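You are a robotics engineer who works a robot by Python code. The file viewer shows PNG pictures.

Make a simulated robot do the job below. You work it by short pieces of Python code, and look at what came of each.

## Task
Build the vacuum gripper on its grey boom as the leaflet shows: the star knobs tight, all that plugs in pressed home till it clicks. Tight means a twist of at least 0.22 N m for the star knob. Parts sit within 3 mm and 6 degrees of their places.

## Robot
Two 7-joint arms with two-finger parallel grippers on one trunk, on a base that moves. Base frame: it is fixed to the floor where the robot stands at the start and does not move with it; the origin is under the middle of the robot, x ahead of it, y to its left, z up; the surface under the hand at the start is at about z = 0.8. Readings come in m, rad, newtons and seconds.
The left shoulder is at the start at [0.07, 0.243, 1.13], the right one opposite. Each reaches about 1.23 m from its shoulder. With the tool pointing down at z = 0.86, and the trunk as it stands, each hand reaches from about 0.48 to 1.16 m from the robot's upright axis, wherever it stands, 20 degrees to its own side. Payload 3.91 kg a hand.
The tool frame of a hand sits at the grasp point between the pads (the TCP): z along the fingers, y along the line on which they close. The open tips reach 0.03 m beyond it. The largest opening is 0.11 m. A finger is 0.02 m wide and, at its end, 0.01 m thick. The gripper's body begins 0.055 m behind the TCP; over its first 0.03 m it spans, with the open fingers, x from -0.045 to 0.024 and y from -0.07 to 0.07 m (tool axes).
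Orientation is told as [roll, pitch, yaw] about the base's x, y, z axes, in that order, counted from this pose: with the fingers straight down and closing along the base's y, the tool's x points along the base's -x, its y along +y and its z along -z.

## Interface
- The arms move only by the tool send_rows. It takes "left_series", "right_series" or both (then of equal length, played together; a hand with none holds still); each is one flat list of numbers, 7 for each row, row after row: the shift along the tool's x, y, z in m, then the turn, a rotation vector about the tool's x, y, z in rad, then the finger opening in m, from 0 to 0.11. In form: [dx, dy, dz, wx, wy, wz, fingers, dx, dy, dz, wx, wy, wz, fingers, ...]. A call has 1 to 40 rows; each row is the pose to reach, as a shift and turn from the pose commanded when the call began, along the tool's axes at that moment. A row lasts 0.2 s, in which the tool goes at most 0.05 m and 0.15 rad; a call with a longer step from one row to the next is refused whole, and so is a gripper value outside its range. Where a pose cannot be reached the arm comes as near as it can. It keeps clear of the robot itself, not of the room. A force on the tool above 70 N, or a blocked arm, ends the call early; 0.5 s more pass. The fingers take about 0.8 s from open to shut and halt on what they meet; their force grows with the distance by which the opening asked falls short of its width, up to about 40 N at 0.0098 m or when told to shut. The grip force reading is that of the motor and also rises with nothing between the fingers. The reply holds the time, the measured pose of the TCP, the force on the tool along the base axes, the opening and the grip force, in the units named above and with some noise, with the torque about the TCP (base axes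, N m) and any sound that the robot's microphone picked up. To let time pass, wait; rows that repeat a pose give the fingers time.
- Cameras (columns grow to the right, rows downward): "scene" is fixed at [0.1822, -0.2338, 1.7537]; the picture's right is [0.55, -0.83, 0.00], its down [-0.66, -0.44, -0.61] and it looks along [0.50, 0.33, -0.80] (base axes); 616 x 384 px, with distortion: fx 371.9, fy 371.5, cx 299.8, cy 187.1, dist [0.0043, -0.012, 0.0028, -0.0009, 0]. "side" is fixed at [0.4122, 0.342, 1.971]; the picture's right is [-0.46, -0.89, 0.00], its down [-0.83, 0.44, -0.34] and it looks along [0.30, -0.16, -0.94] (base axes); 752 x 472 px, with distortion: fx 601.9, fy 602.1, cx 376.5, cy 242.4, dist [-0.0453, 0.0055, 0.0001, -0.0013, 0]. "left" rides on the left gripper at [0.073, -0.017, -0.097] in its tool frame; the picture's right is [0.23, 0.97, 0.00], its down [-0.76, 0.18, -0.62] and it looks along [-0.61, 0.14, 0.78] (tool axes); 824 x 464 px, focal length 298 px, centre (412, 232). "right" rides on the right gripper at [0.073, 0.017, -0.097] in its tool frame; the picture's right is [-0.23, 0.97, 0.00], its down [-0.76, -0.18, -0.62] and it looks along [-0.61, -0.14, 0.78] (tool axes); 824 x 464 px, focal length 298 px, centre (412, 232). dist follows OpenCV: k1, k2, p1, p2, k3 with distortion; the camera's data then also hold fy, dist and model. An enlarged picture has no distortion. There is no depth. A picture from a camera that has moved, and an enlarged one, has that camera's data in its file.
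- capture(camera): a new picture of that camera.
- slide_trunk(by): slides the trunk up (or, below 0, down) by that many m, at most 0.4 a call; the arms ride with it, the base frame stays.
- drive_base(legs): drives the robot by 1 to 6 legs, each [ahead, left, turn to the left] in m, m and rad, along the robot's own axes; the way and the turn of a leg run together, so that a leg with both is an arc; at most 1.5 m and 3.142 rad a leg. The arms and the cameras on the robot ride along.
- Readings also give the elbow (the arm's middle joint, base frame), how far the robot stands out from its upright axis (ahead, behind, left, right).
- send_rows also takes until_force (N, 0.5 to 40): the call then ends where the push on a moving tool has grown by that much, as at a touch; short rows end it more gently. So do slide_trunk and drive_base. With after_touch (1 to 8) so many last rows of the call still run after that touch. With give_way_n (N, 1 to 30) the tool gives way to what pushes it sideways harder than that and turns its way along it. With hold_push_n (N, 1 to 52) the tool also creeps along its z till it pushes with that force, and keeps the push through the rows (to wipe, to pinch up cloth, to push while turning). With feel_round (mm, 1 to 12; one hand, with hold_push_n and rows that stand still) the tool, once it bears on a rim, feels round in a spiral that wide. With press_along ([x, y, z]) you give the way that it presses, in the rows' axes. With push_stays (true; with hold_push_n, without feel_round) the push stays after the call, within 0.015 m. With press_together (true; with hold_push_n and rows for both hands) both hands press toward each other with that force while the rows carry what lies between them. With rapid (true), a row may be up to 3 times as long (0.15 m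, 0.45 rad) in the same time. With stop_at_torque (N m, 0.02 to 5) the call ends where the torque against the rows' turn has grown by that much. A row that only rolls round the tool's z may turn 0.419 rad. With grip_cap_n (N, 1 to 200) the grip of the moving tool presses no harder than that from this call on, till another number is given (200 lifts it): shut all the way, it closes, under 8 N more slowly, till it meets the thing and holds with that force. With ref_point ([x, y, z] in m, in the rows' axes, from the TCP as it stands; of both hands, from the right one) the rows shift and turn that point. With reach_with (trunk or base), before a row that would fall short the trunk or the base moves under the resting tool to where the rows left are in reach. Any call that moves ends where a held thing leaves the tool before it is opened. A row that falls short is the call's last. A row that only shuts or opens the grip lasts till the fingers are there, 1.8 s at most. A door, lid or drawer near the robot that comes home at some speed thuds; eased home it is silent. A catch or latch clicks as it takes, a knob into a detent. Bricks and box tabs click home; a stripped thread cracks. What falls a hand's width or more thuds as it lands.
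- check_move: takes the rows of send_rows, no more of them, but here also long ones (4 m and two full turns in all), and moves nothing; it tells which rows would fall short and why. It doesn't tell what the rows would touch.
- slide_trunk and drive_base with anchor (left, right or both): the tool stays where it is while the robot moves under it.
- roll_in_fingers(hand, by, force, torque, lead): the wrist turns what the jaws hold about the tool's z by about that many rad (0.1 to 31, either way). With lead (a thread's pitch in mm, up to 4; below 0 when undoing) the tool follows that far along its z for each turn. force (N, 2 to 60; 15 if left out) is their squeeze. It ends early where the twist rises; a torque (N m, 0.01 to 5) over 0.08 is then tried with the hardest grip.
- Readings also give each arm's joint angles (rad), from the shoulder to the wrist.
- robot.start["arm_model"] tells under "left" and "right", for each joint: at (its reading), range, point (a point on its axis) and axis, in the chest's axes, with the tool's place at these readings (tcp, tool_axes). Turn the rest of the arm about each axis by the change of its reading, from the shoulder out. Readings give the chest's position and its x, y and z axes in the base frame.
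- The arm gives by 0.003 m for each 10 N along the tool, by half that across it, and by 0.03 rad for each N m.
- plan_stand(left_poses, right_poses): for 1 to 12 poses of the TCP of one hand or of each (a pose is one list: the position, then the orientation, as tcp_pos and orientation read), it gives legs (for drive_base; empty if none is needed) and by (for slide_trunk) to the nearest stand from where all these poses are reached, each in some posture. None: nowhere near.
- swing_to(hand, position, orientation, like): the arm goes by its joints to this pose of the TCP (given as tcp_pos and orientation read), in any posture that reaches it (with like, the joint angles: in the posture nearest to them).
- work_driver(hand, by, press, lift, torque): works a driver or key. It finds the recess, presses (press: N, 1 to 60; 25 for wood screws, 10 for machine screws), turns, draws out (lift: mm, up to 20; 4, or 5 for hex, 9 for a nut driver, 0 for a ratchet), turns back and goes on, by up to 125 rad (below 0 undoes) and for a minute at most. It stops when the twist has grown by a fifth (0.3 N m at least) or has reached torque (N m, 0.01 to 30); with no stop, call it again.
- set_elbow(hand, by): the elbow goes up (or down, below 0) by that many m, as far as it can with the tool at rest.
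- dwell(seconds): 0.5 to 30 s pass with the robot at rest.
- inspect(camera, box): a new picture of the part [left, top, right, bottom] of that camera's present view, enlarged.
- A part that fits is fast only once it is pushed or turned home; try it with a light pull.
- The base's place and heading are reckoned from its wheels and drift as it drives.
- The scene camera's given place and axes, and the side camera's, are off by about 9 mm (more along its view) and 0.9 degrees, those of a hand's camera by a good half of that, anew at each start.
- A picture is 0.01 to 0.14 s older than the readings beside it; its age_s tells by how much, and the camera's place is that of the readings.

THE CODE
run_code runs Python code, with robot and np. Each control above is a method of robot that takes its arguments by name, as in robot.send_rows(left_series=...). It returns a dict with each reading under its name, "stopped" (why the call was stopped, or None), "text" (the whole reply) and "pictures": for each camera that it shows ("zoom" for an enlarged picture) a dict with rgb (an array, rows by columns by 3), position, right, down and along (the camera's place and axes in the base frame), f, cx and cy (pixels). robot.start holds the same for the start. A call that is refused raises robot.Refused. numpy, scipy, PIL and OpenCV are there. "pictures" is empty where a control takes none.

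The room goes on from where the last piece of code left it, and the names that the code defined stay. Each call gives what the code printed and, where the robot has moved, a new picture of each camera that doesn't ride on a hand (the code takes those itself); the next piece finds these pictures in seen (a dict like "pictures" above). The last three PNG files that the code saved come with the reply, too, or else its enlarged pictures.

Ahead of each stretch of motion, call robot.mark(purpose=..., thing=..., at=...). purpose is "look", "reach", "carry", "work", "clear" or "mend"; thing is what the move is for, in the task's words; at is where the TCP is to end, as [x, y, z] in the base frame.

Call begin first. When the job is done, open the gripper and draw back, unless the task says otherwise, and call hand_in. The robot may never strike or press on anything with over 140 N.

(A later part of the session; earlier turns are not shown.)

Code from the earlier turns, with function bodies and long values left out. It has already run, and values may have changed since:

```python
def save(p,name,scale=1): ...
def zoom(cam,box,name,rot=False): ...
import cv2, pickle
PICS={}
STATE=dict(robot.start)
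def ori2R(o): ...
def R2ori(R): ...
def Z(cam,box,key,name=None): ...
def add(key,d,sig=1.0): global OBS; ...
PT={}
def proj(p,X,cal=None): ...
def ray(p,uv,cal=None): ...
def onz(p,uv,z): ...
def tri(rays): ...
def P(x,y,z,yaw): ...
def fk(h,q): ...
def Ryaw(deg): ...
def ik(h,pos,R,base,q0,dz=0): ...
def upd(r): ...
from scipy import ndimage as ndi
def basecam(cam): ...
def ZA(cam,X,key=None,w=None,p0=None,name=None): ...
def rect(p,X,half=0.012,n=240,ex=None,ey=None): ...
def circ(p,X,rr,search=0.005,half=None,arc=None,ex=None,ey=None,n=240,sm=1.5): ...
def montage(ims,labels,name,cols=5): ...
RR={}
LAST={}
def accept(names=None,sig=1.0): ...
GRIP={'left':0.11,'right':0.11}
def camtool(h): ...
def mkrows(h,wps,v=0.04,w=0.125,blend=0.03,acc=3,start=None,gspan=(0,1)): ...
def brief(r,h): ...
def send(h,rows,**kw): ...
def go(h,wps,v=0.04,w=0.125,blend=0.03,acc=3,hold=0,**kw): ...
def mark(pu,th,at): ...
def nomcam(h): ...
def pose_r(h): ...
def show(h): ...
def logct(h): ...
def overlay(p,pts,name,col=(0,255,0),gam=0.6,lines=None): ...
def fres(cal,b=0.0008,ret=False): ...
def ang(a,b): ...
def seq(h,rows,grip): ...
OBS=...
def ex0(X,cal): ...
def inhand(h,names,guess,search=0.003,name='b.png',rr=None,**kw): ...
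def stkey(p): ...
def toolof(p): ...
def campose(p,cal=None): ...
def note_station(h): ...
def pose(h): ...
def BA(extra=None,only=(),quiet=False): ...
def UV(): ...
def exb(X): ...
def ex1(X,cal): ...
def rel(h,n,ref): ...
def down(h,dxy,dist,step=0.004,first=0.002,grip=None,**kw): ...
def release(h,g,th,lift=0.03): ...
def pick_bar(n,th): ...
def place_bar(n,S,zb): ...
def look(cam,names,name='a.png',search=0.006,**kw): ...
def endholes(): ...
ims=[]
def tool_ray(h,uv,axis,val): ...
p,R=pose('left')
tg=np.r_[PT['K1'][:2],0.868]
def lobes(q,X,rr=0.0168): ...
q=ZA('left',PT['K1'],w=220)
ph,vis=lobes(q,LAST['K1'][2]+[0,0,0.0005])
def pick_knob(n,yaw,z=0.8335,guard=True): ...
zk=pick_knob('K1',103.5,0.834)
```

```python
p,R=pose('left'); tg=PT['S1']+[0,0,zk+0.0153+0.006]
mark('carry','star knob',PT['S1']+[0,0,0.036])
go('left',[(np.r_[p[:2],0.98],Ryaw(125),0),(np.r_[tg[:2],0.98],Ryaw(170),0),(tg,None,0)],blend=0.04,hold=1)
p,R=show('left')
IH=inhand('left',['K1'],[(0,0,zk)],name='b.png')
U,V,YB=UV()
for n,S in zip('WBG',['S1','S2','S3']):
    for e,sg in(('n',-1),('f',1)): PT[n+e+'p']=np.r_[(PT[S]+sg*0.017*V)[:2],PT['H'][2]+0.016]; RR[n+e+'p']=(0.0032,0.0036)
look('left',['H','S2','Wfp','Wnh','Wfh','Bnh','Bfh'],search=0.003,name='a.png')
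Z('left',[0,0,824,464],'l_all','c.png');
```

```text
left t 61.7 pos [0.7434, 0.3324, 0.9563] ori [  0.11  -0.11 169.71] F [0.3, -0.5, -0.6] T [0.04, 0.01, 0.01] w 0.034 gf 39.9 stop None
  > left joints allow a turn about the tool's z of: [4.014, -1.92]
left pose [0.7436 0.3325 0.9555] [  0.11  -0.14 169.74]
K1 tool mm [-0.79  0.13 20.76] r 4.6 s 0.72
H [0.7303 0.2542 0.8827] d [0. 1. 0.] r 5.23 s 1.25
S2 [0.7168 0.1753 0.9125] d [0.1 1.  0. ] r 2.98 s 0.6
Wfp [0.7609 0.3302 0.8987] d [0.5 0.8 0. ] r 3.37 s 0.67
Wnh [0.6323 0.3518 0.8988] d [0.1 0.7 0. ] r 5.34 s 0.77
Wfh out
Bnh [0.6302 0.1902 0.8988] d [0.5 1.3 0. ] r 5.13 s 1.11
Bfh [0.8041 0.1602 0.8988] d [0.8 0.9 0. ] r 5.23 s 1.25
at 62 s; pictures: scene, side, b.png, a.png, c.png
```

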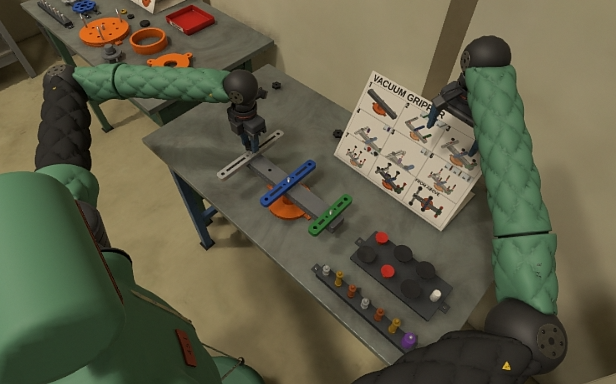

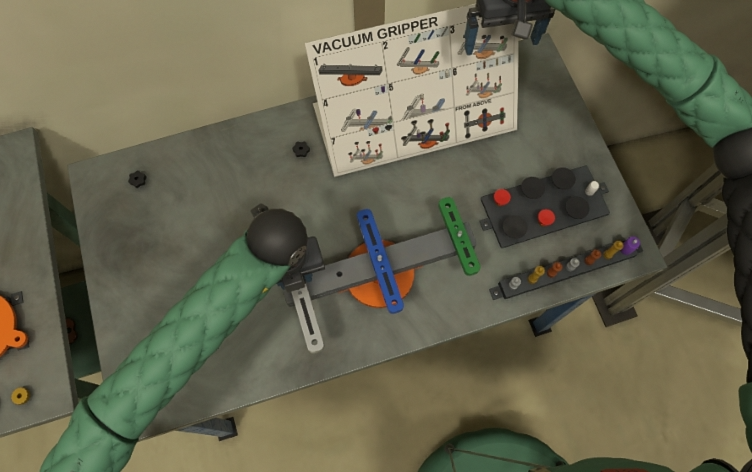

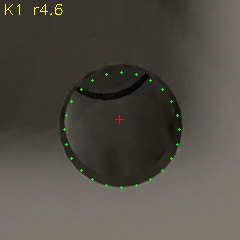

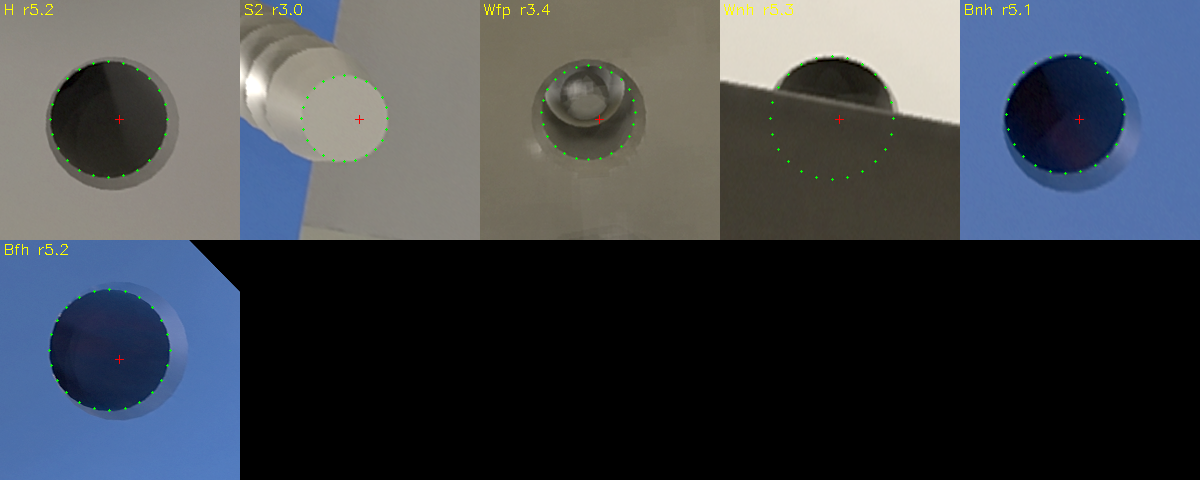

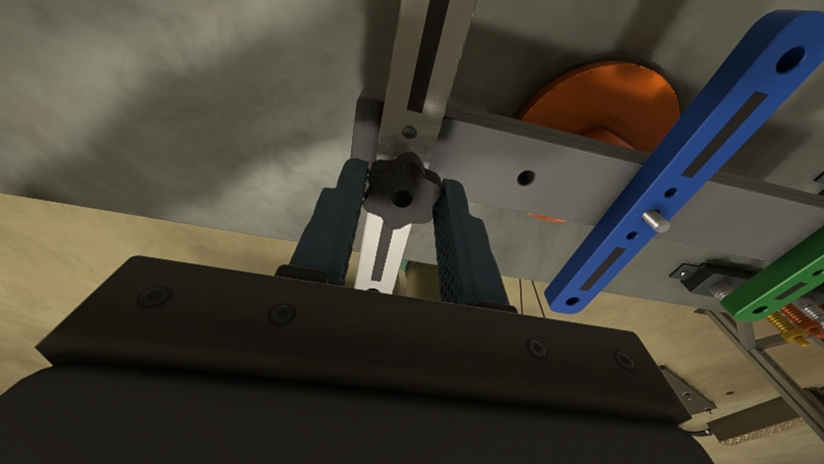

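```python
accept(['H','S2','Bnh','Bfh'],sig=1.5); BA(ex1,only=['S1'])
kin=np.array([-0.0002,0,zk])
def set_knob(S,kin,extra=0.008):
    p,R=show('left'); s=R.T@(PT[S]-p); zd=R.T@np.array([0,0,-1.]); gap=s[2]-kin[2]-0.0153
    dxy=(s-kin-zd*gap)[:2]; print('stud in tool',s*1000,'dxy',dxy*1000,'gap',gap)
    down('left',dxy,gap+extra,step=0.002,first=0.0,until_force=4)
    p,R=show('left'); print('knob bottom below stud top mm',(PT[S][2]-(p[2]-kin[2]-0.0153))*1000)
set_knob('S1',kin)
look('left',['H','S2','Wfp','Bnh','Bfh'],search=0.003,name='a.png')
Z('left',[320,110,490,260],'l_k','b.png'); ZA('scene',PT['S1'],name='c.png');
```

```text
cost 76.1 dof 237 ep0 [ 0.3486 -0.7915 -0.1999] stn rms [0.78 0.65 0.68 0.26 0.18 0.26]
left [ 3.5  0.4  1.4 -2.3  9.  -5.4] [0.2 0.3 0.4 1.3 0.9 0.8]
right [-2.5 -1.9 -0.4  3.1  4.7 -4.9] [0.4 0.5 0.5 2.7 2.1 1.8]
S1 [0.7436 0.3323 0.9124] [0.2 0.2 0.5]
left pose [0.7437 0.3319 0.9557] [  0.12  -0.14 169.74]
stud in tool [ 0.0071 -0.4869 43.283 ] dxy [ 0.1898 -0.4722] gap 0.007224829914183288
left t 63.8 pos [0.7437, 0.3322, 0.9417] ori [  0.23  -0.23 169.71] F [-0.7, -0.4, 3.0] T [0.0, 0.07, -0.02] w 0.034 gf 39.8 stop None
  > left joints allow a turn about the tool's z of: [4.014, -1.92]
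left pose [0.7437 0.3324 0.9411] [  0.2   -0.27 169.75]
knob bottom below stud top mm 7.388917238542847
H [0.7297 0.2528 0.8826] d [-0.5 -0.6  0. ] r 5.28 s 1.26
S2 [0.716  0.1731 0.9124] d [-0.6 -1.3  0. ] r 3.0 s 0.54
Wfp [0.7605 0.3292 0.8987] d [ 0.1 -0.2  0. ] r 3.39 s 0.62
Bnh [0.6288 0.188  0.8988] d [-1.  -0.9  0. ] r 5.16 s 1.09
Bfh out
at 64 s; pictures: scene, side, a.png, b.png, c.png
```

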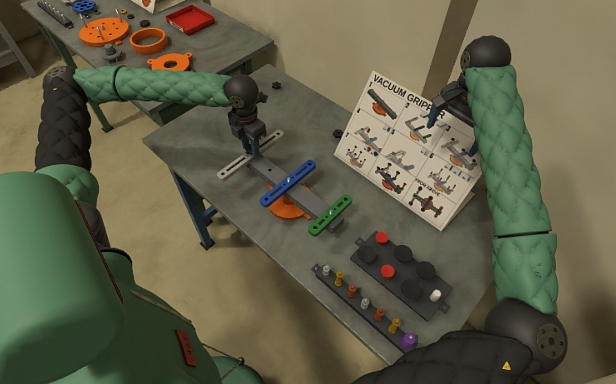

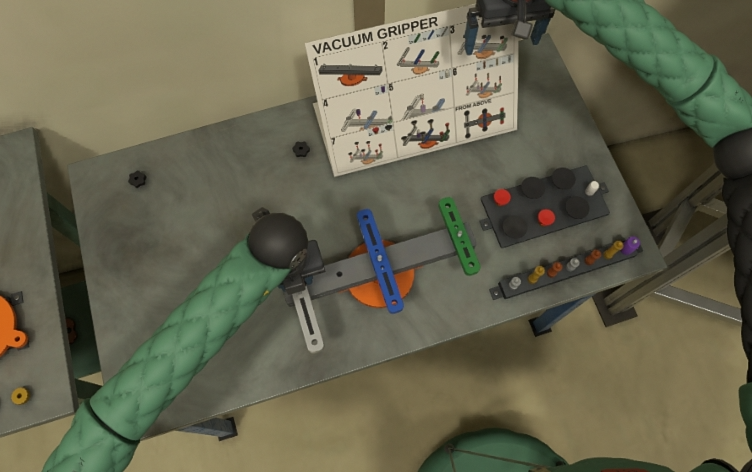

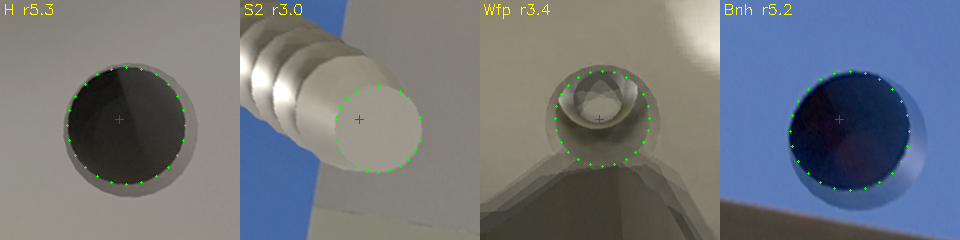

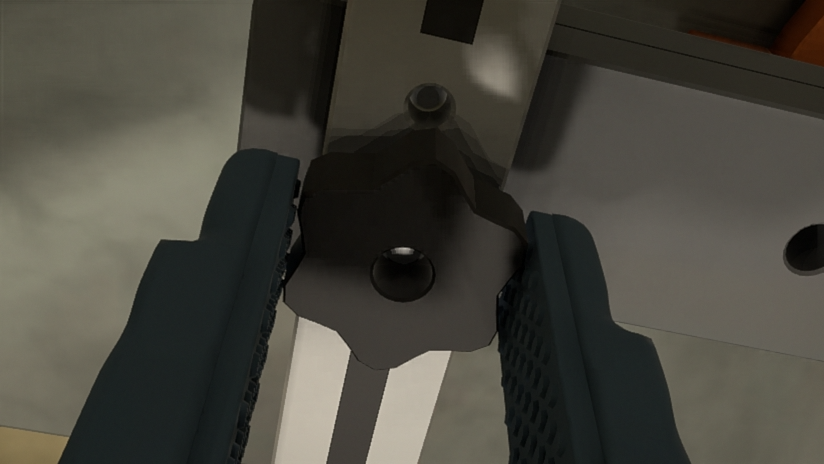

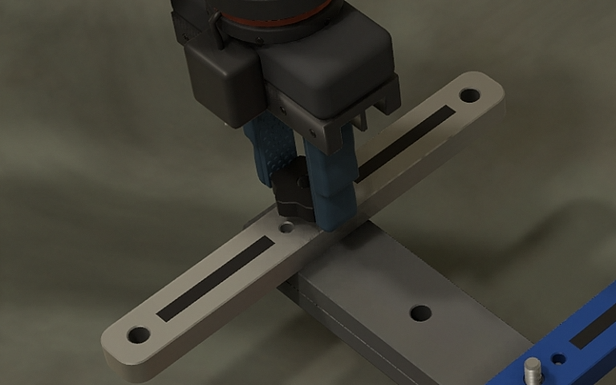

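```python
accept(['H','S2','Bnh'],sig=1.5); BA(ex1,quiet=True); p_start,R=show('left')
mark('work','star knob',PT['S1']+[0,0,0.023])
r=upd(robot.roll_in_fingers(hand='left',by=12.57,force=15,torque=0.32,lead=1.25)); brief(r,'left'); GRIP['left']=r['left_grip_width']
show('left')
Z('left',[320,110,490,260],'l_k','b.png'); ZA('scene',PT['S1'],name='c.png');
```

```text
left pose [0.7438 0.3326 0.9405] [  0.18  -0.27 169.74]
left t 105.3 pos [0.7422, 0.3313, 0.9377] ori [  0.4    0.52 -11.17] F [0.3, 0.0, -0.7] T [0.0, 0.02, 0.0] w 0.0529 gf 0.0 stop None
  > fingers rolled: 12.566
  > strokes: 5
left pose [0.7426 0.3314 0.937 ] [  0.41   0.51 -11.18]
at 105 s; pictures: scene, side, b.png, c.png
```

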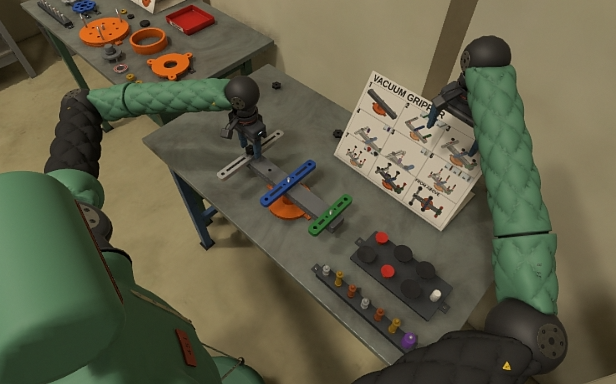

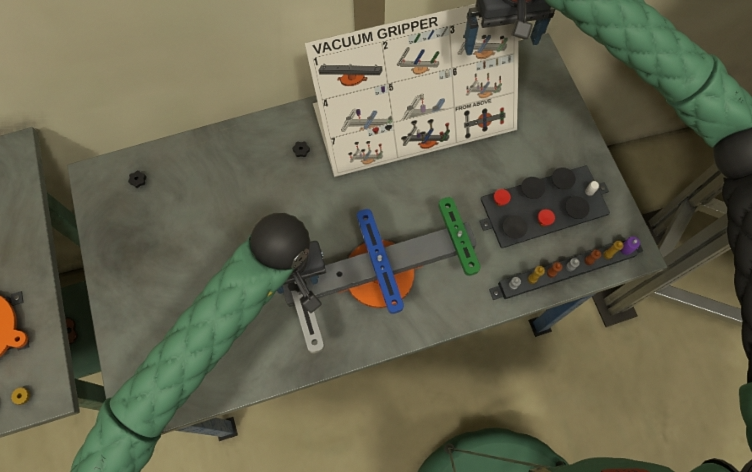

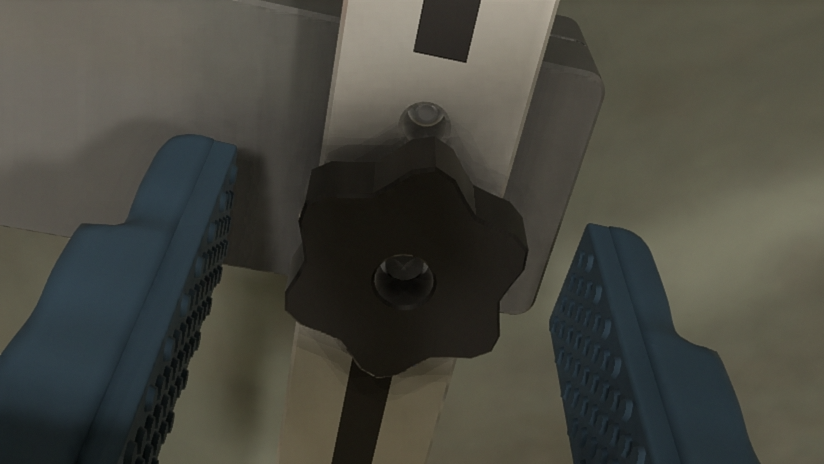

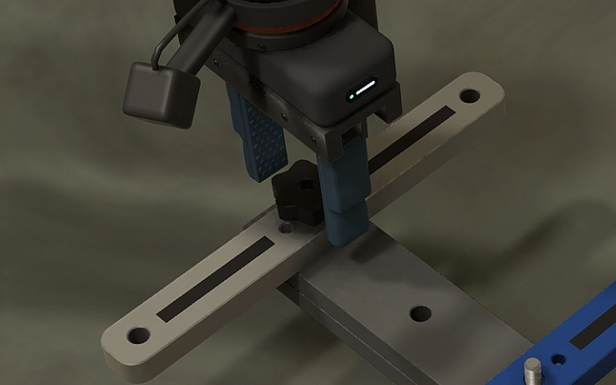

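```python
def knob_height(h,S,refs,zg):
    look(h,refs,search=0.003,name='a.png'); accept([n for n in LAST if LAST[n][4]>0.5 and np.linalg.norm(LAST[n][2]-PT[n])<0.0027],sig=1.5); BA(ex1,quiet=True)
    PT['kk']=np.r_[PT[S][:2],zg]; RR['kk']=(0.0047,0.0051); look(h,['kk'],search=0.003,name='b.png')
    c,d=ray(PICS[LAST['kk'][0]],LAST['kk'][1]); t=np.dot(PT[S][:2]-c[:2],d[:2])/np.dot(d[:2],d[:2]); X=c+t*d
    print('knob top z',round(X[2],4),'miss',np.round((X-PT[S])[:2]*1000,2),'above bar top mm',round((X[2]-PT['H'][2]-0.0168)*1000,1)); return X[2]
knob_height('left','S1',['H','S2','Bnh','Bfh'],0.918)
r=upd(robot.roll_in_fingers(hand='left',by=25,force=15,torque=0.32,lead=1.25)); brief(r,'left'); GRIP['left']=r['left_grip_width']
show('left')
knob_height('left','S1',['H','S2','Bnh','Bfh'],0.9155)
Z('left',[320,110,490,260],'l_k','a.png'); ZA('scene',PT['S1'],name='c.png');
```

```text
H [0.7298 0.2531 0.8827] d [-0.4 -0.2  0. ] r 5.24 s 1.09
S2 [0.7163 0.1748 0.9125] d [-0.4  0.5  0. ] r 2.91 s 0.72
Bnh out
Bfh [0.8032 0.1591 0.8988] d [-0.1 -0.1  0. ] r 5.02 s 0.96
kk [0.7437 0.332  0.918 ] d [ 0.  -0.2  0. ] r 4.7 s 0.53
knob top z 0.9181 miss [ 0.   -0.24] above bar top mm 18.6
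left t 183.6 pos [0.7445, 0.3322, 0.9358] ori [ -0.17  -1.03 127.31] F [-0.6, 0.1, -0.2] T [0.0, -0.01, -0.04] w 0.0534 gf 0.0 stop the twist at the wrist rose to the torque asked for
  > fingers rolled: 12.968
  > strokes: 8
  > stopped: the twist at the wrist rose to the torque asked for
left pose [0.7438 0.3317 0.936 ] [ -0.14  -0.97 127.32]
H [0.7305 0.2533 0.8826] d [0.3 0.  0. ] r 5.26 s 1.2
S2 out
Bnh [0.6327 0.1904 0.9006] d [ 0.3 -0.6  0. ] r 5.12 s 1.21
Bfh out
kk [0.7437 0.3325 0.9155] d [0.1 0.3 0. ] r 4.79 s 0.9
knob top z 0.9157 miss [0.16 0.17] above bar top mm 16.3
at 184 s; pictures: scene, side, b.png, a.png, c.png
```

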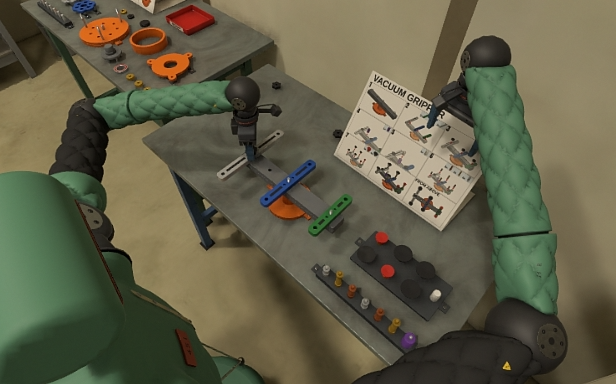

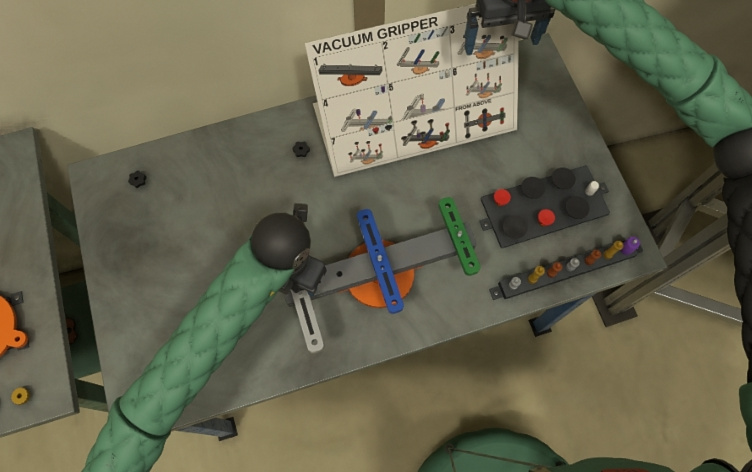

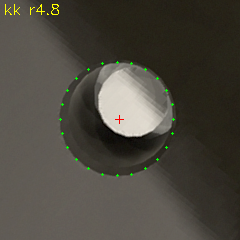

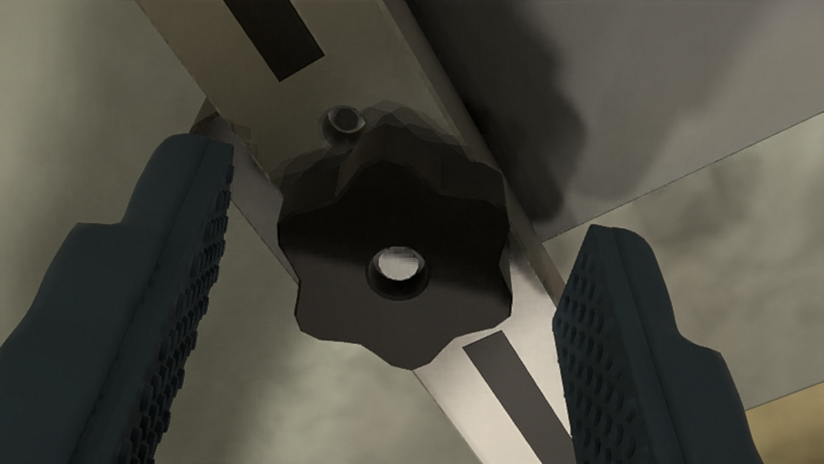

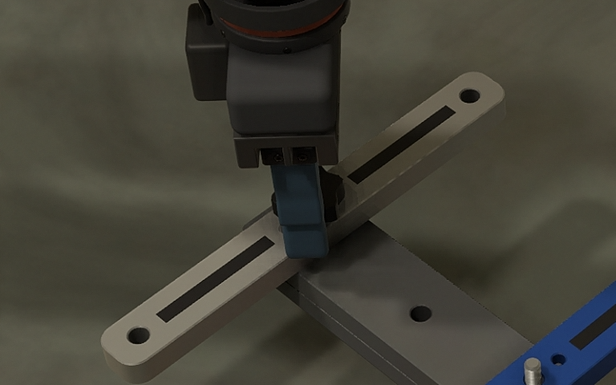

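```python
HL={'W':('S1',0.113),'B':('S2',0.088),'G':('S3',0.063)}
def exb(X):
    r=list((X['S1']+X['S3']-2*X['S2'])/0.0002)+list(((X['S1']+X['S2'])/2-X['H'])[:2]/0.0003)
    u=(X['S1']-X['S3'])*[1,1,0]; u=u/np.linalg.norm(u); v=np.array([u[1],-u[0],0])
    for n,(S,L) in HL.items():
        for e,sg in(('n',-1),('f',1)):
            if n+e+'h' in X:
                d=X[n+e+'h']-X[S]; r+=[(X[n+e+'h'][2]-X['H'][2]-0.016)/0.0002,(d@v-sg*L)/0.0005,(d@u)/(0.0003+L*0.02)]
        if n+'nh' in X and n+'fh' in X: r+=list(((X[n+'nh']+X[n+'fh'])/2-X[S])[:2]/0.0004)
    zs=[X[n][2] for n in('r1','r2','cA','cB','cC','cD') if n in X]; r+=list((zs-np.mean(zs))/0.0005)
    return np.array(r)
BA(ex1,only=['Bnh','Bfh','S2','K2','K3','r1','cA'])
p,R=pose('left'); mark('clear','star knob',p+[0,0,0.04]); tg=np.r_[PT['K3'][:2],0.868]
mark('reach','star knob',np.r_[PT['K3'][:2],0.834])
wps=[(p+[0,0,0.05],None,0.052),(np.r_[tg[:2],0.95],Ryaw(150),0.05),(tg,None,0.05)]
print(robot.check_move(left_series=[float(x) for x in mkrows('left',wps,blend=0.04).ravel()])['text'])
go('left',wps,blend=0.04,hold=1); show('left')
look('left',['K3'],search=0.004,name='a.png')
q=ZA('left',PT['K3'],w=220); ph,vis=lobes(q,LAST['K3'][2]+[0,0,0.0005]); print(ph); montage([vis],['K3'],'b.png')
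Z('left',[0,0,824,464],'l_all','c.png');
```

```text
cost 86.8 dof 265 ep0 [ 0.4829 -0.8026 -0.1332] stn rms [0.72 0.68 0.75 0.27 0.18 0.25]
left [ 3.5  0.5  1.5 -1.6  9.  -5.5] [0.2 0.2 0.4 1.  0.8 0.8]
right [-2.5 -1.8 -0.4  3.4  4.5 -5. ] [0.4 0.5 0.5 2.7 2.1 1.8]
Bnh [0.6299 0.1891 0.8986] [0.4 0.3 0.4]
Bfh [0.8039 0.1589 0.8986] [0.3 0.3 0.4]
S2 [0.7167 0.1744 0.9124] [0.2 0.2 0.4]
K2 [1.0443 0.1948 0.814 ] [0.5 0.4 0.6]
K3 [1.142  0.5373 0.8139] [0.6 0.5 0.6]
r1 [ 0.7363 -0.1233  0.8384] [0.8 0.8 1.2]
cA [ 0.7246 -0.1923  0.8384] [0.8 1.1 1.1]
every row is in reach
left t 187.3 pos [1.1414, 0.5387, 0.8677] ori [ -0.29  -0.23 150.29] F [0.0, -0.2, 0.0] T [0.02, -0.05, 0.02] w 0.0506 gf 0.2 stop None
  > left joints allow a turn about the tool's z of: [2.793, -3.316]
left pose [1.1415 0.5391 0.8678] [ -0.23  -0.16 150.24]
K3 [1.1424 0.5377 0.8139] d [0.4 0.4 0. ] r 4.6 s 0.96
31.0
at 187 s; pictures: scene, side, a.png, b.png, c.png
```

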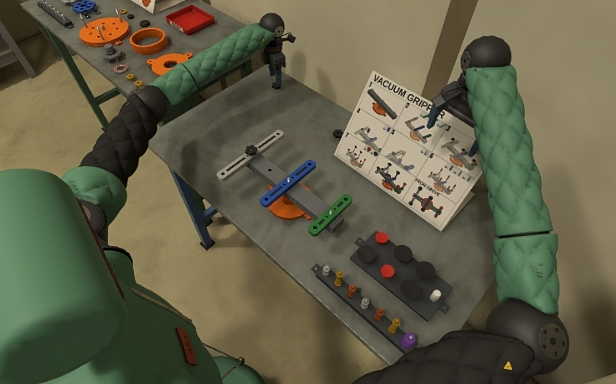

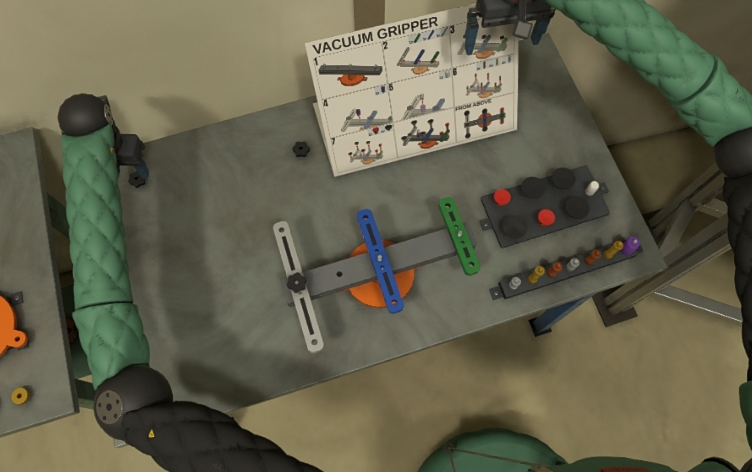

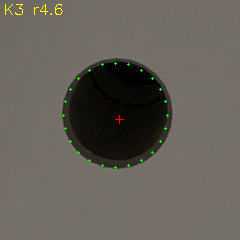

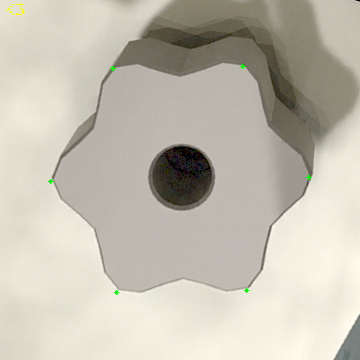

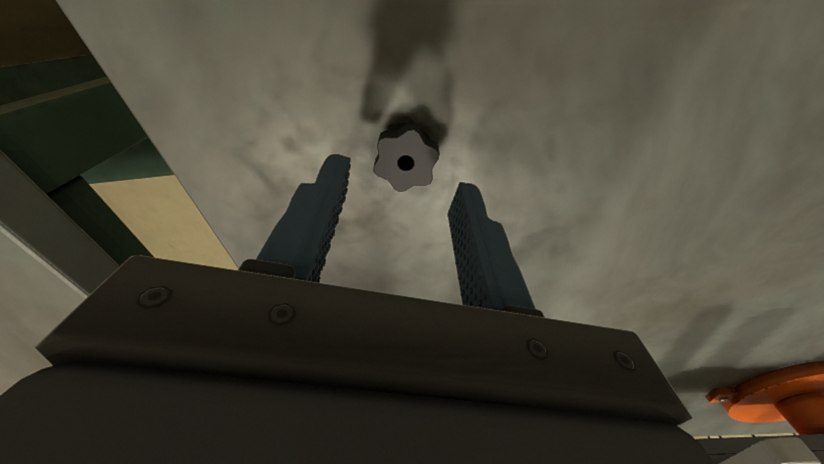

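```python
_circ=circ
def circ(p,X,rr,search=0.005,**kw):
    if len(rr)==2: return _circ(p,X,rr,search,**kw)
    best=None
    for r0,r1,dz in rr[2]:
        o=_circ(p,np.asarray(X)+[0,0,dz],(r0,r1),search,half=rr[1]+search+0.002,**kw)
        if best is None or o[2]>best[2]: best=(o[0]-[0,0,dz],)+o[1:]
    return best
for n in ['K1','K2','K3']: RR[n]=(0.0042,0.005,[(0.0042,0.00445,0),(0.0047,0.00495,0.0005)])
look('left',['K3'],search=0.004,name='a.png')
zk=pick_knob('K3',151,0.834,guard=False)
if zk:
    p,R=pose('left'); tg=PT['S2']+[0,0,zk+0.0153+0.006]
    mark('carry','star knob',PT['S2']+[0,0,0.029])
    go('left',[(np.r_[p[:2],0.92],None,0),(np.r_[0.6*p[:2]+0.4*tg[:2],0.985],Ryaw(160),0),(np.r_[tg[:2],0.985],Ryaw(170),0),(tg,None,0)],blend=0.05,hold=1)
    p,R=show('left')
    IH=inhand('left',['K3'],[(0,0,zk)],name='b.png')
    look('left',['H','S3','Bfp','Wnh','Wfh','Gnh','Gfh'],search=0.003,name='a.png')
    Z('left',[0,0,824,464],'l_all','c.png');
```

```text
K3 [1.1428 0.5375 0.8139] d [0.8 0.2 0. ] r 4.82 s 1.26
left t 188.3 pos [1.1427, 0.537, 0.8345] ori [  0.17   0.11 150.92] F [0.5, -0.7, -0.2] T [0.0, -0.02, 0.01] w 0.0464 gf 0.1 stop None
  > left joints allow a turn about the tool's z of: [2.793, -3.316]
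left pose [1.1431 0.5372 0.8345] [  0.15   0.16 150.95]
K3 [1.1419 0.5374 0.8137] d [-0.5 -0.1  0. ] r 4.86 s 1.29
knob in tool [-1.0418  0.2556 20.5864]
left t 189.5 pos [1.1421, 0.5374, 0.8357] ori [ -0.06   0.34 150.86] F [-1.0, -0.6, 0.0] T [0.0, 0.0, 0.04] w 0.034 gf 39.3 stop None
  > left joints allow a turn about the tool's z of: [2.793, -3.316]
left t 193.9 pos [0.7169, 0.1738, 0.9574] ori [  0.    -0.11 170.23] F [-1.3, -0.3, -0.4] T [0.01, 0.02, 0.0] w 0.034 gf 39.5 stop None
  > left joints allow a turn about the tool's z of: [4.189, -1.571]
left pose [0.7164 0.1739 0.9567] [  0.05  -0.06 170.19]
K3 tool mm [-0.33  0.13 20.59] r 4.86 s 0.95
H [0.73   0.2543 0.8826] d [-0.2  1.   0. ] r 5.25 s 1.24
S3 [0.6895 0.017  0.9124] d [-0.3  0.6  0. ] r 2.98 s 0.65
Bfp [0.7337 0.1721 0.8987] d [0.3 0.8 0. ] r 3.42 s 0.63
Wnh [0.6321 0.3522 0.8988] d [-0.  1.  0.] r 5.03 s 0.7
Wfh out
Gnh [0.6276 0.0273 0.8988] d [0.2 0.6 0. ] r 5.16 s 1.17
Gfh [0.7522 0.0066 0.8988] d [0.6 1.2 0. ] r 5.23 s 1.24
at 194 s; pictures: scene, side, b.png, a.png, c.png
```

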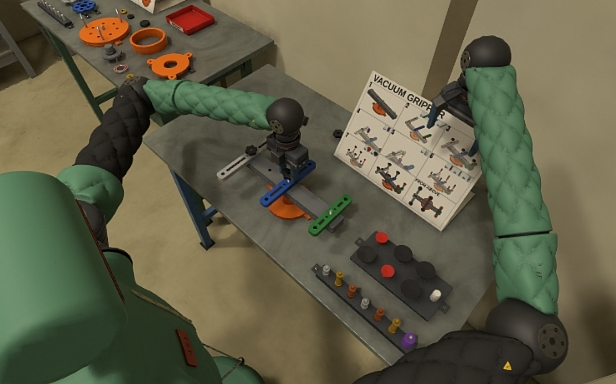

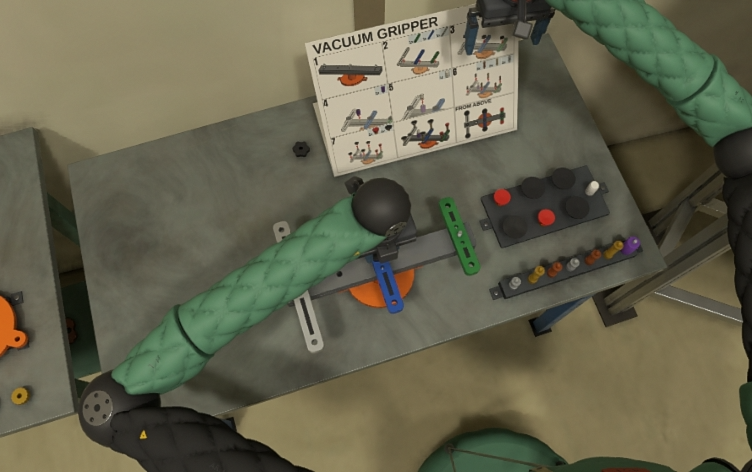

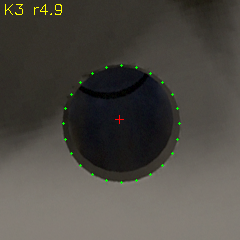

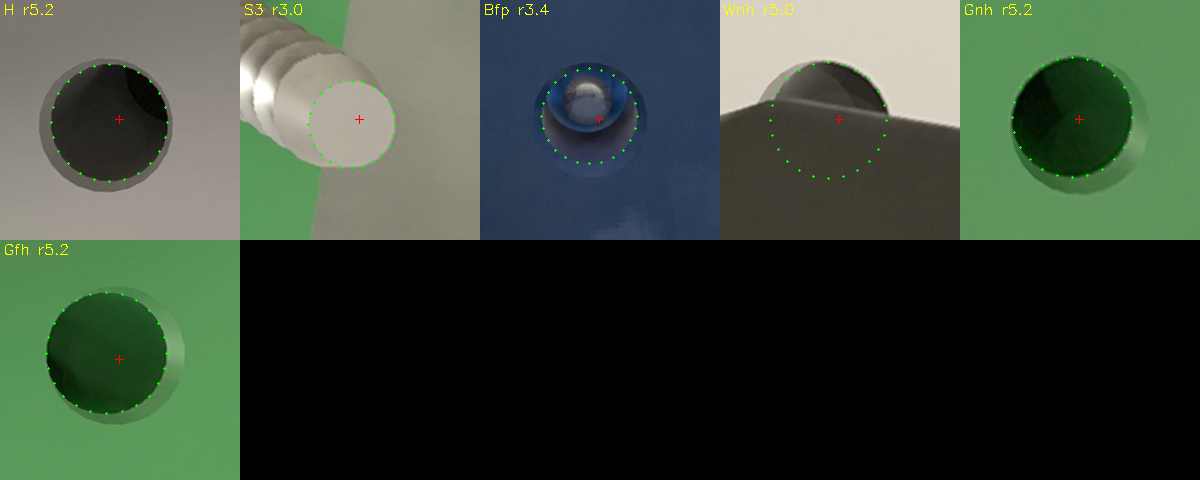

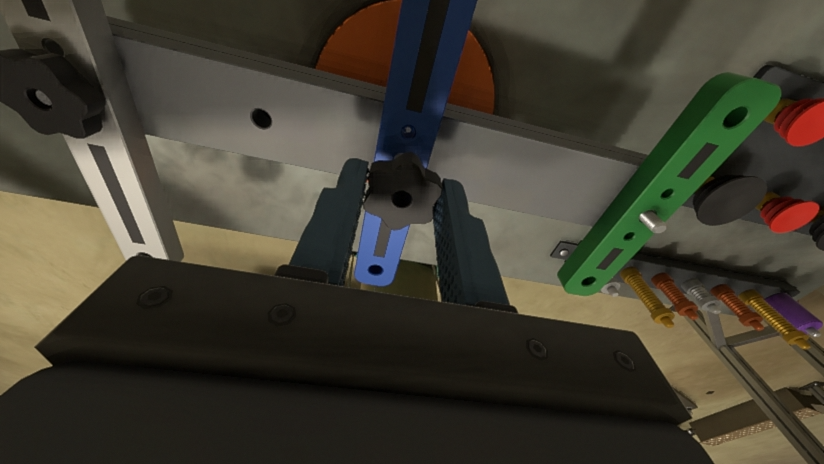

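```python
accept(['H','S3','Gnh','Gfh'],sig=1.5); look('left',['Bnh'],search=0.003); accept(sig=1.5); BA(ex1,quiet=True,only=['S2'])
Z('left',[595,255,735,335],'l_stemsA','a.png'); Z('left',[690,270,824,350],'l_stemsB','b.png'); Z('left',[690,165,824,245],'l_cups','c.png')
kin=np.array([-0.0003,0.0001,zk])
set_knob('S2',kin,extra=0.0085)
```

```text
Bnh [0.6299 0.1901 0.8986] d [-0.1  1.   0. ] r 5.23 s 1.32
S2 [0.7167 0.1745 0.9124] [0.2 0.2 0.4]
left pose [0.7166 0.1733 0.9566] [  0.05  -0.06 170.19]
stud in tool [ 0.0125 -1.2055 44.1253] dxy [ 0.304  -1.2979] gap 0.008238906951708777
left t 195.8 pos [0.7188, 0.1753, 0.9477] ori [  0.11  -0.17 170.23] F [-3.3, -0.7, 1.7] T [-0.05, 0.05, 0.02] w 0.034 gf 40.1 stop stopped in row 7 (left hand): the force on the tool changed by as much as was asked; the commanded pose now lies on the row's line, as far along as the tool got
  > left joints allow a turn about the tool's z of: [4.189, -1.571]
  > stopped in row 7 (left hand): the force on the tool changed by as much as was asked; the commanded pose now lies on the row's line, as far along as the tool got
left pose [0.7184 0.1756 0.9478] [  0.18  -0.16 170.26]
knob bottom below stud top mm 0.5288334727083788
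at 196 s; pictures: scene, side, a.png, b.png, c.png
```

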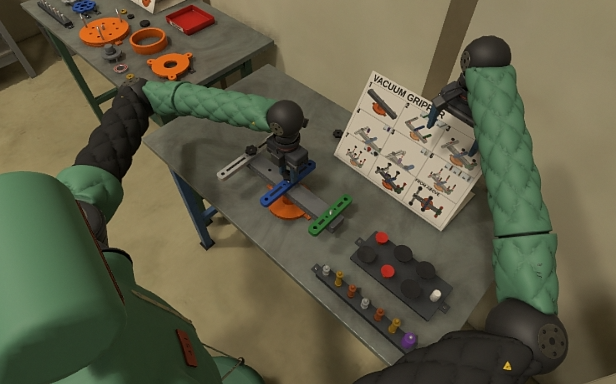

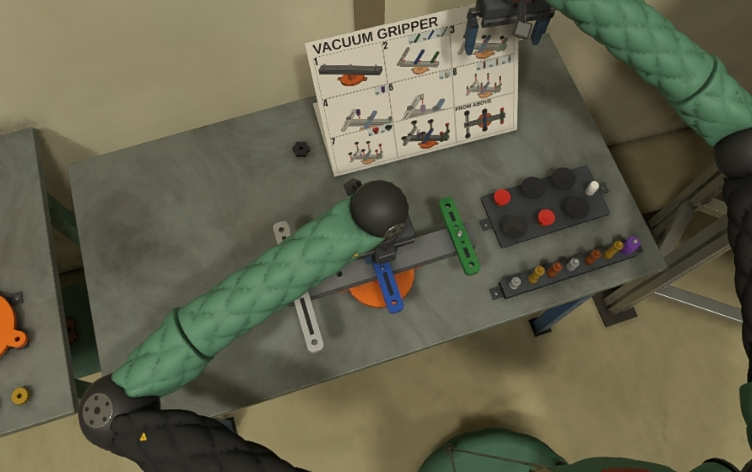

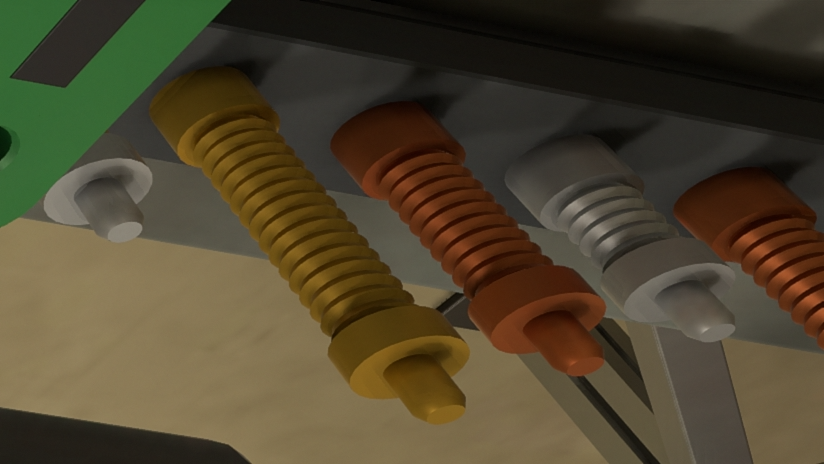

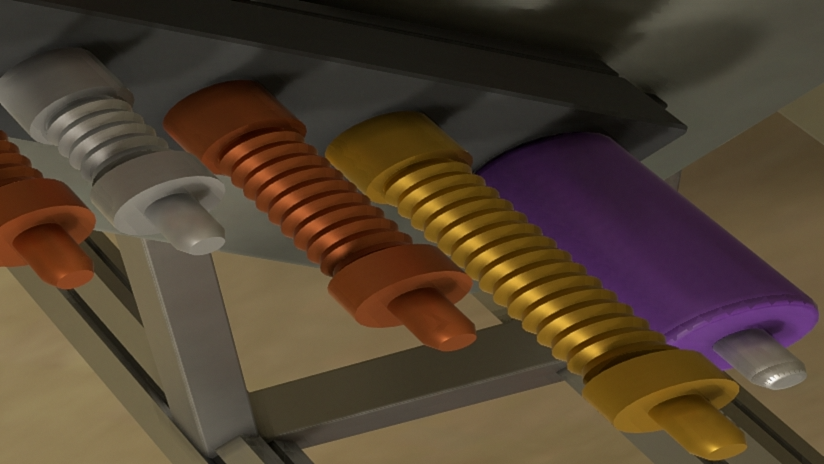

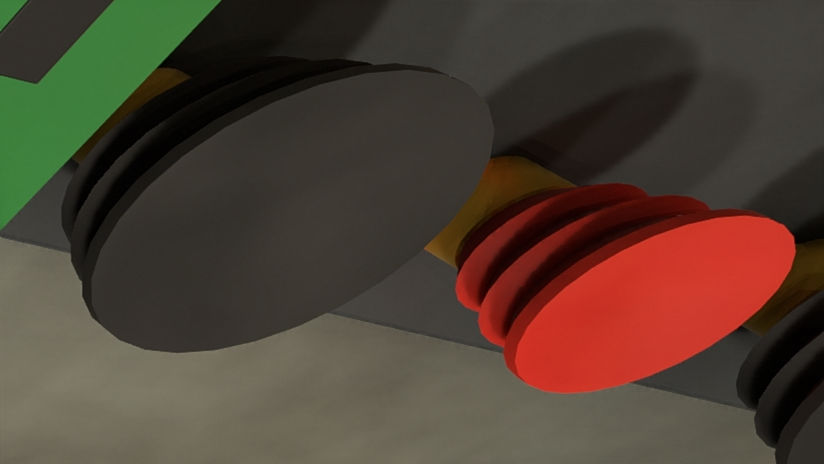

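```python
look('left',['H','S3','Bnh','Gnh','Gfh','Bfp'],search=0.003,name='a.png'); accept([n for n in LAST if LAST[n][4]>0.5 and n!='Bfp'],sig=1.5); BA(ex1,quiet=True)
p,R=show('left'); s=R.T@(PT['S2']-p); print('stud in tool',s*1000)
IH=inhand('left',['K3'],[(0,0,zk)],name='b.png')
print('force in tool',R.T@np.array(STATE['left_force']))
```

```text
H [0.7302 0.2539 0.8827] d [-0.   0.5  0. ] r 5.26 s 1.23
S3 [0.6898 0.0161 0.9124] d [ 0.  -0.5  0. ] r 2.99 s 0.62
Bnh [0.63   0.1895 0.8987] d [-0.1  0.2  0. ] r 5.22 s 1.32
Gnh [0.6277 0.0264 0.8987] d [-0.2 -0.5  0. ] r 5.16 s 1.15
Gfh [0.7526 0.0058 0.8988] d [1.  0.3 0. ] r 5.24 s 1.26
Bfp [0.734  0.1717 0.8987] d [0.5 0.3 0. ] r 3.42 s 0.68
left pose [0.7181 0.1755 0.9473] [  0.18  -0.17 170.23]
stud in tool [-1.0711  1.069  34.9197]
K3 tool mm [-0.26  0.18 20.59] r 4.9 s 0.91
force in tool [-3.1382  1.2553 -1.687 ]
at 196 s; pictures: a.png, b.png
```

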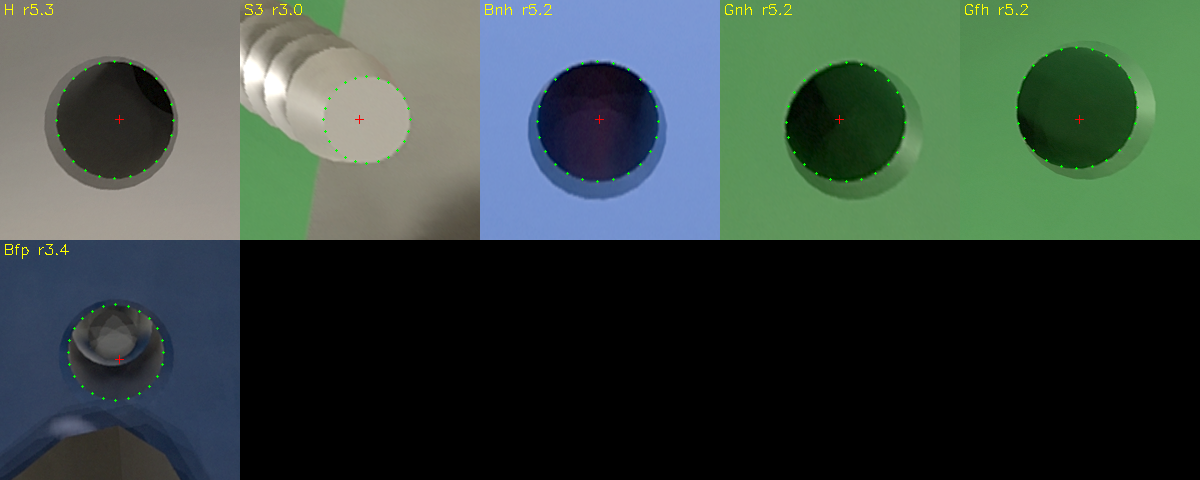

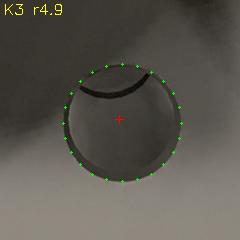

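```python
down('left',[-0.0009,0.0008],0.0082,step=0.002,first=0.0,until_force=5)
p,R=pose('left')
look('left',['H','S3','Bnh','Gnh','Gfh'],search=0.003,name='a.png'); accept([n for n in LAST if LAST[n][4]>0.5],sig=1.5); BA(ex1,quiet=True)
p,R=show('left'); s=R.T@(PT['S2']-p); print('stud in tool',s*1000,'knob bottom below stud top mm',(PT['S2'][2]-(p[2]-kin[2]-0.0153))*1000)
Z('left',[320,110,490,260],'l_k','b.png');
```

```text
left t 197.7 pos [0.7155, 0.1747, 0.9402] ori [  0.    -0.11 170.23] F [-2.1, -0.5, -1.5] T [0.0, 0.02, -0.03] w 0.034 gf 39.5 stop stopped in row 6 (left hand): the force on the tool changed by as much as was asked; the commanded pose now lies on the row's line, as far along as the tool got
  > left joints allow a turn about the tool's z of: [4.189, -1.571]
  > stopped in row 6 (left hand): the force on the tool changed by as much as was asked; the commanded pose now lies on the row's line, as far along as the tool got
H [0.729  0.2541 0.8827] d [-1.2  0.6  0. ] r 5.25 s 1.19
S3 [0.6885 0.0168 0.9125] d [-1.4  0.2  0. ] r 2.98 s 0.68
Bnh [0.629  0.1899 0.8987] d [-1.3  0.5  0. ] r 5.2 s 1.27
Gnh [0.6265 0.0271 0.8988] d [-1.5  0.2  0. ] r 5.14 s 1.14
Gfh [0.7511 0.0063 0.8987] d [-1.2  0.2  0. ] r 5.22 s 1.26
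left pose [0.7166 0.1747 0.94  ] [  0.05  -0.1  170.21]
stud in tool [ 0.1137  0.0538 27.4594] knob bottom below stud top mm 8.426894233389493
at 198 s; pictures: scene, side, a.png, b.png
```

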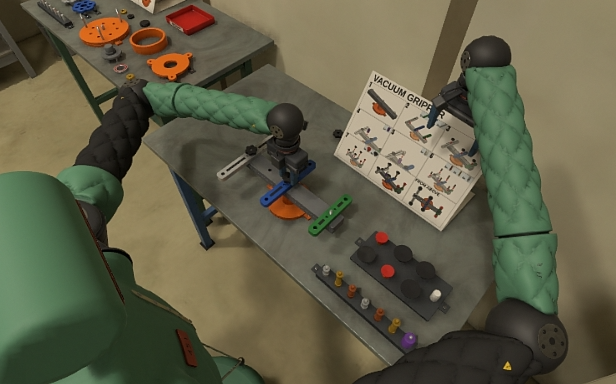

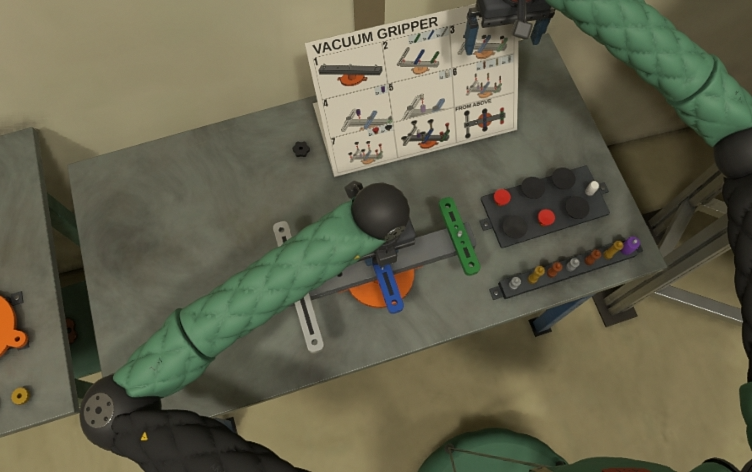

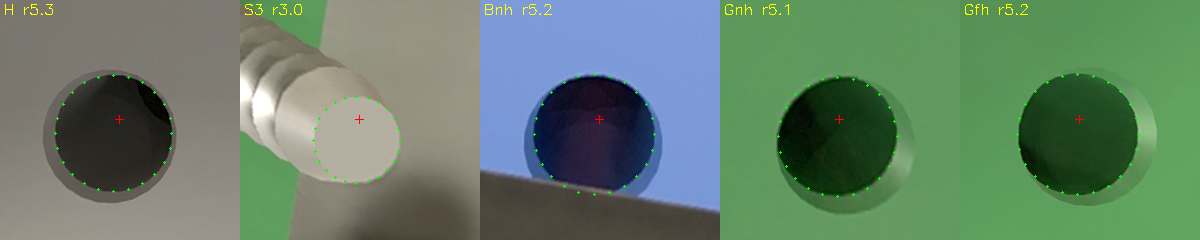

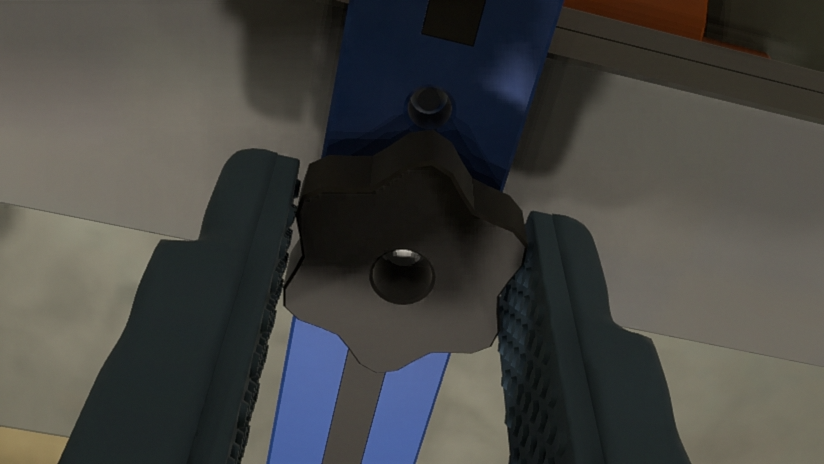

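```python
mark('work','star knob',PT['S2']+[0,0,0.023])
r=upd(robot.roll_in_fingers(hand='left',by=31,force=15,torque=0.32,lead=1.25)); brief(r,'left'); GRIP['left']=r['left_grip_width']
show('left')
knob_height('left','S2',['H','S3','Gnh','Gfh','Bnh','Bfh'],0.9155)
Z('left',[320,110,490,260],'l_k','c.png');
```

```text
left t 262.2 pos [0.7181, 0.1742, 0.9355] ori [ -0.29   0.4  -50.65] F [-0.2, 0.5, -0.1] T [-0.05, -0.02, 0.02] w 0.0527 gf 0.1 stop None
  > fingers rolled: 19.548
  > strokes: 7
left pose [0.7184 0.1749 0.9351] [ -0.32   0.4  -50.6 ]
H [0.7314 0.2536 0.8828] d [1.3 0.1 0. ] r 5.25 s 1.06
S3 [0.688  0.0142 0.9126] d [-1.8 -2.5  0. ] r 2.85 s 0.34
Gnh [0.6289 0.027  0.8989] d [ 1.1 -0.   0. ] r 5.17 s 1.18
Gfh [0.7505 0.0054 0.8988] d [-1.8 -0.8  0. ] r 5.39 s 0.13
Bnh out
Bfh [0.8051 0.1591 0.8988] d [ 1.3 -0.1  0. ] r 4.91 s 0.68
kk [0.7174 0.1741 0.9155] d [ 0.7 -0.5  0. ] r 4.84 s 0.74
knob top z 0.9168 miss [0.07 0.08] above bar top mm 17.1
at 262 s; pictures: scene, side, a.png, b.png, c.png
```

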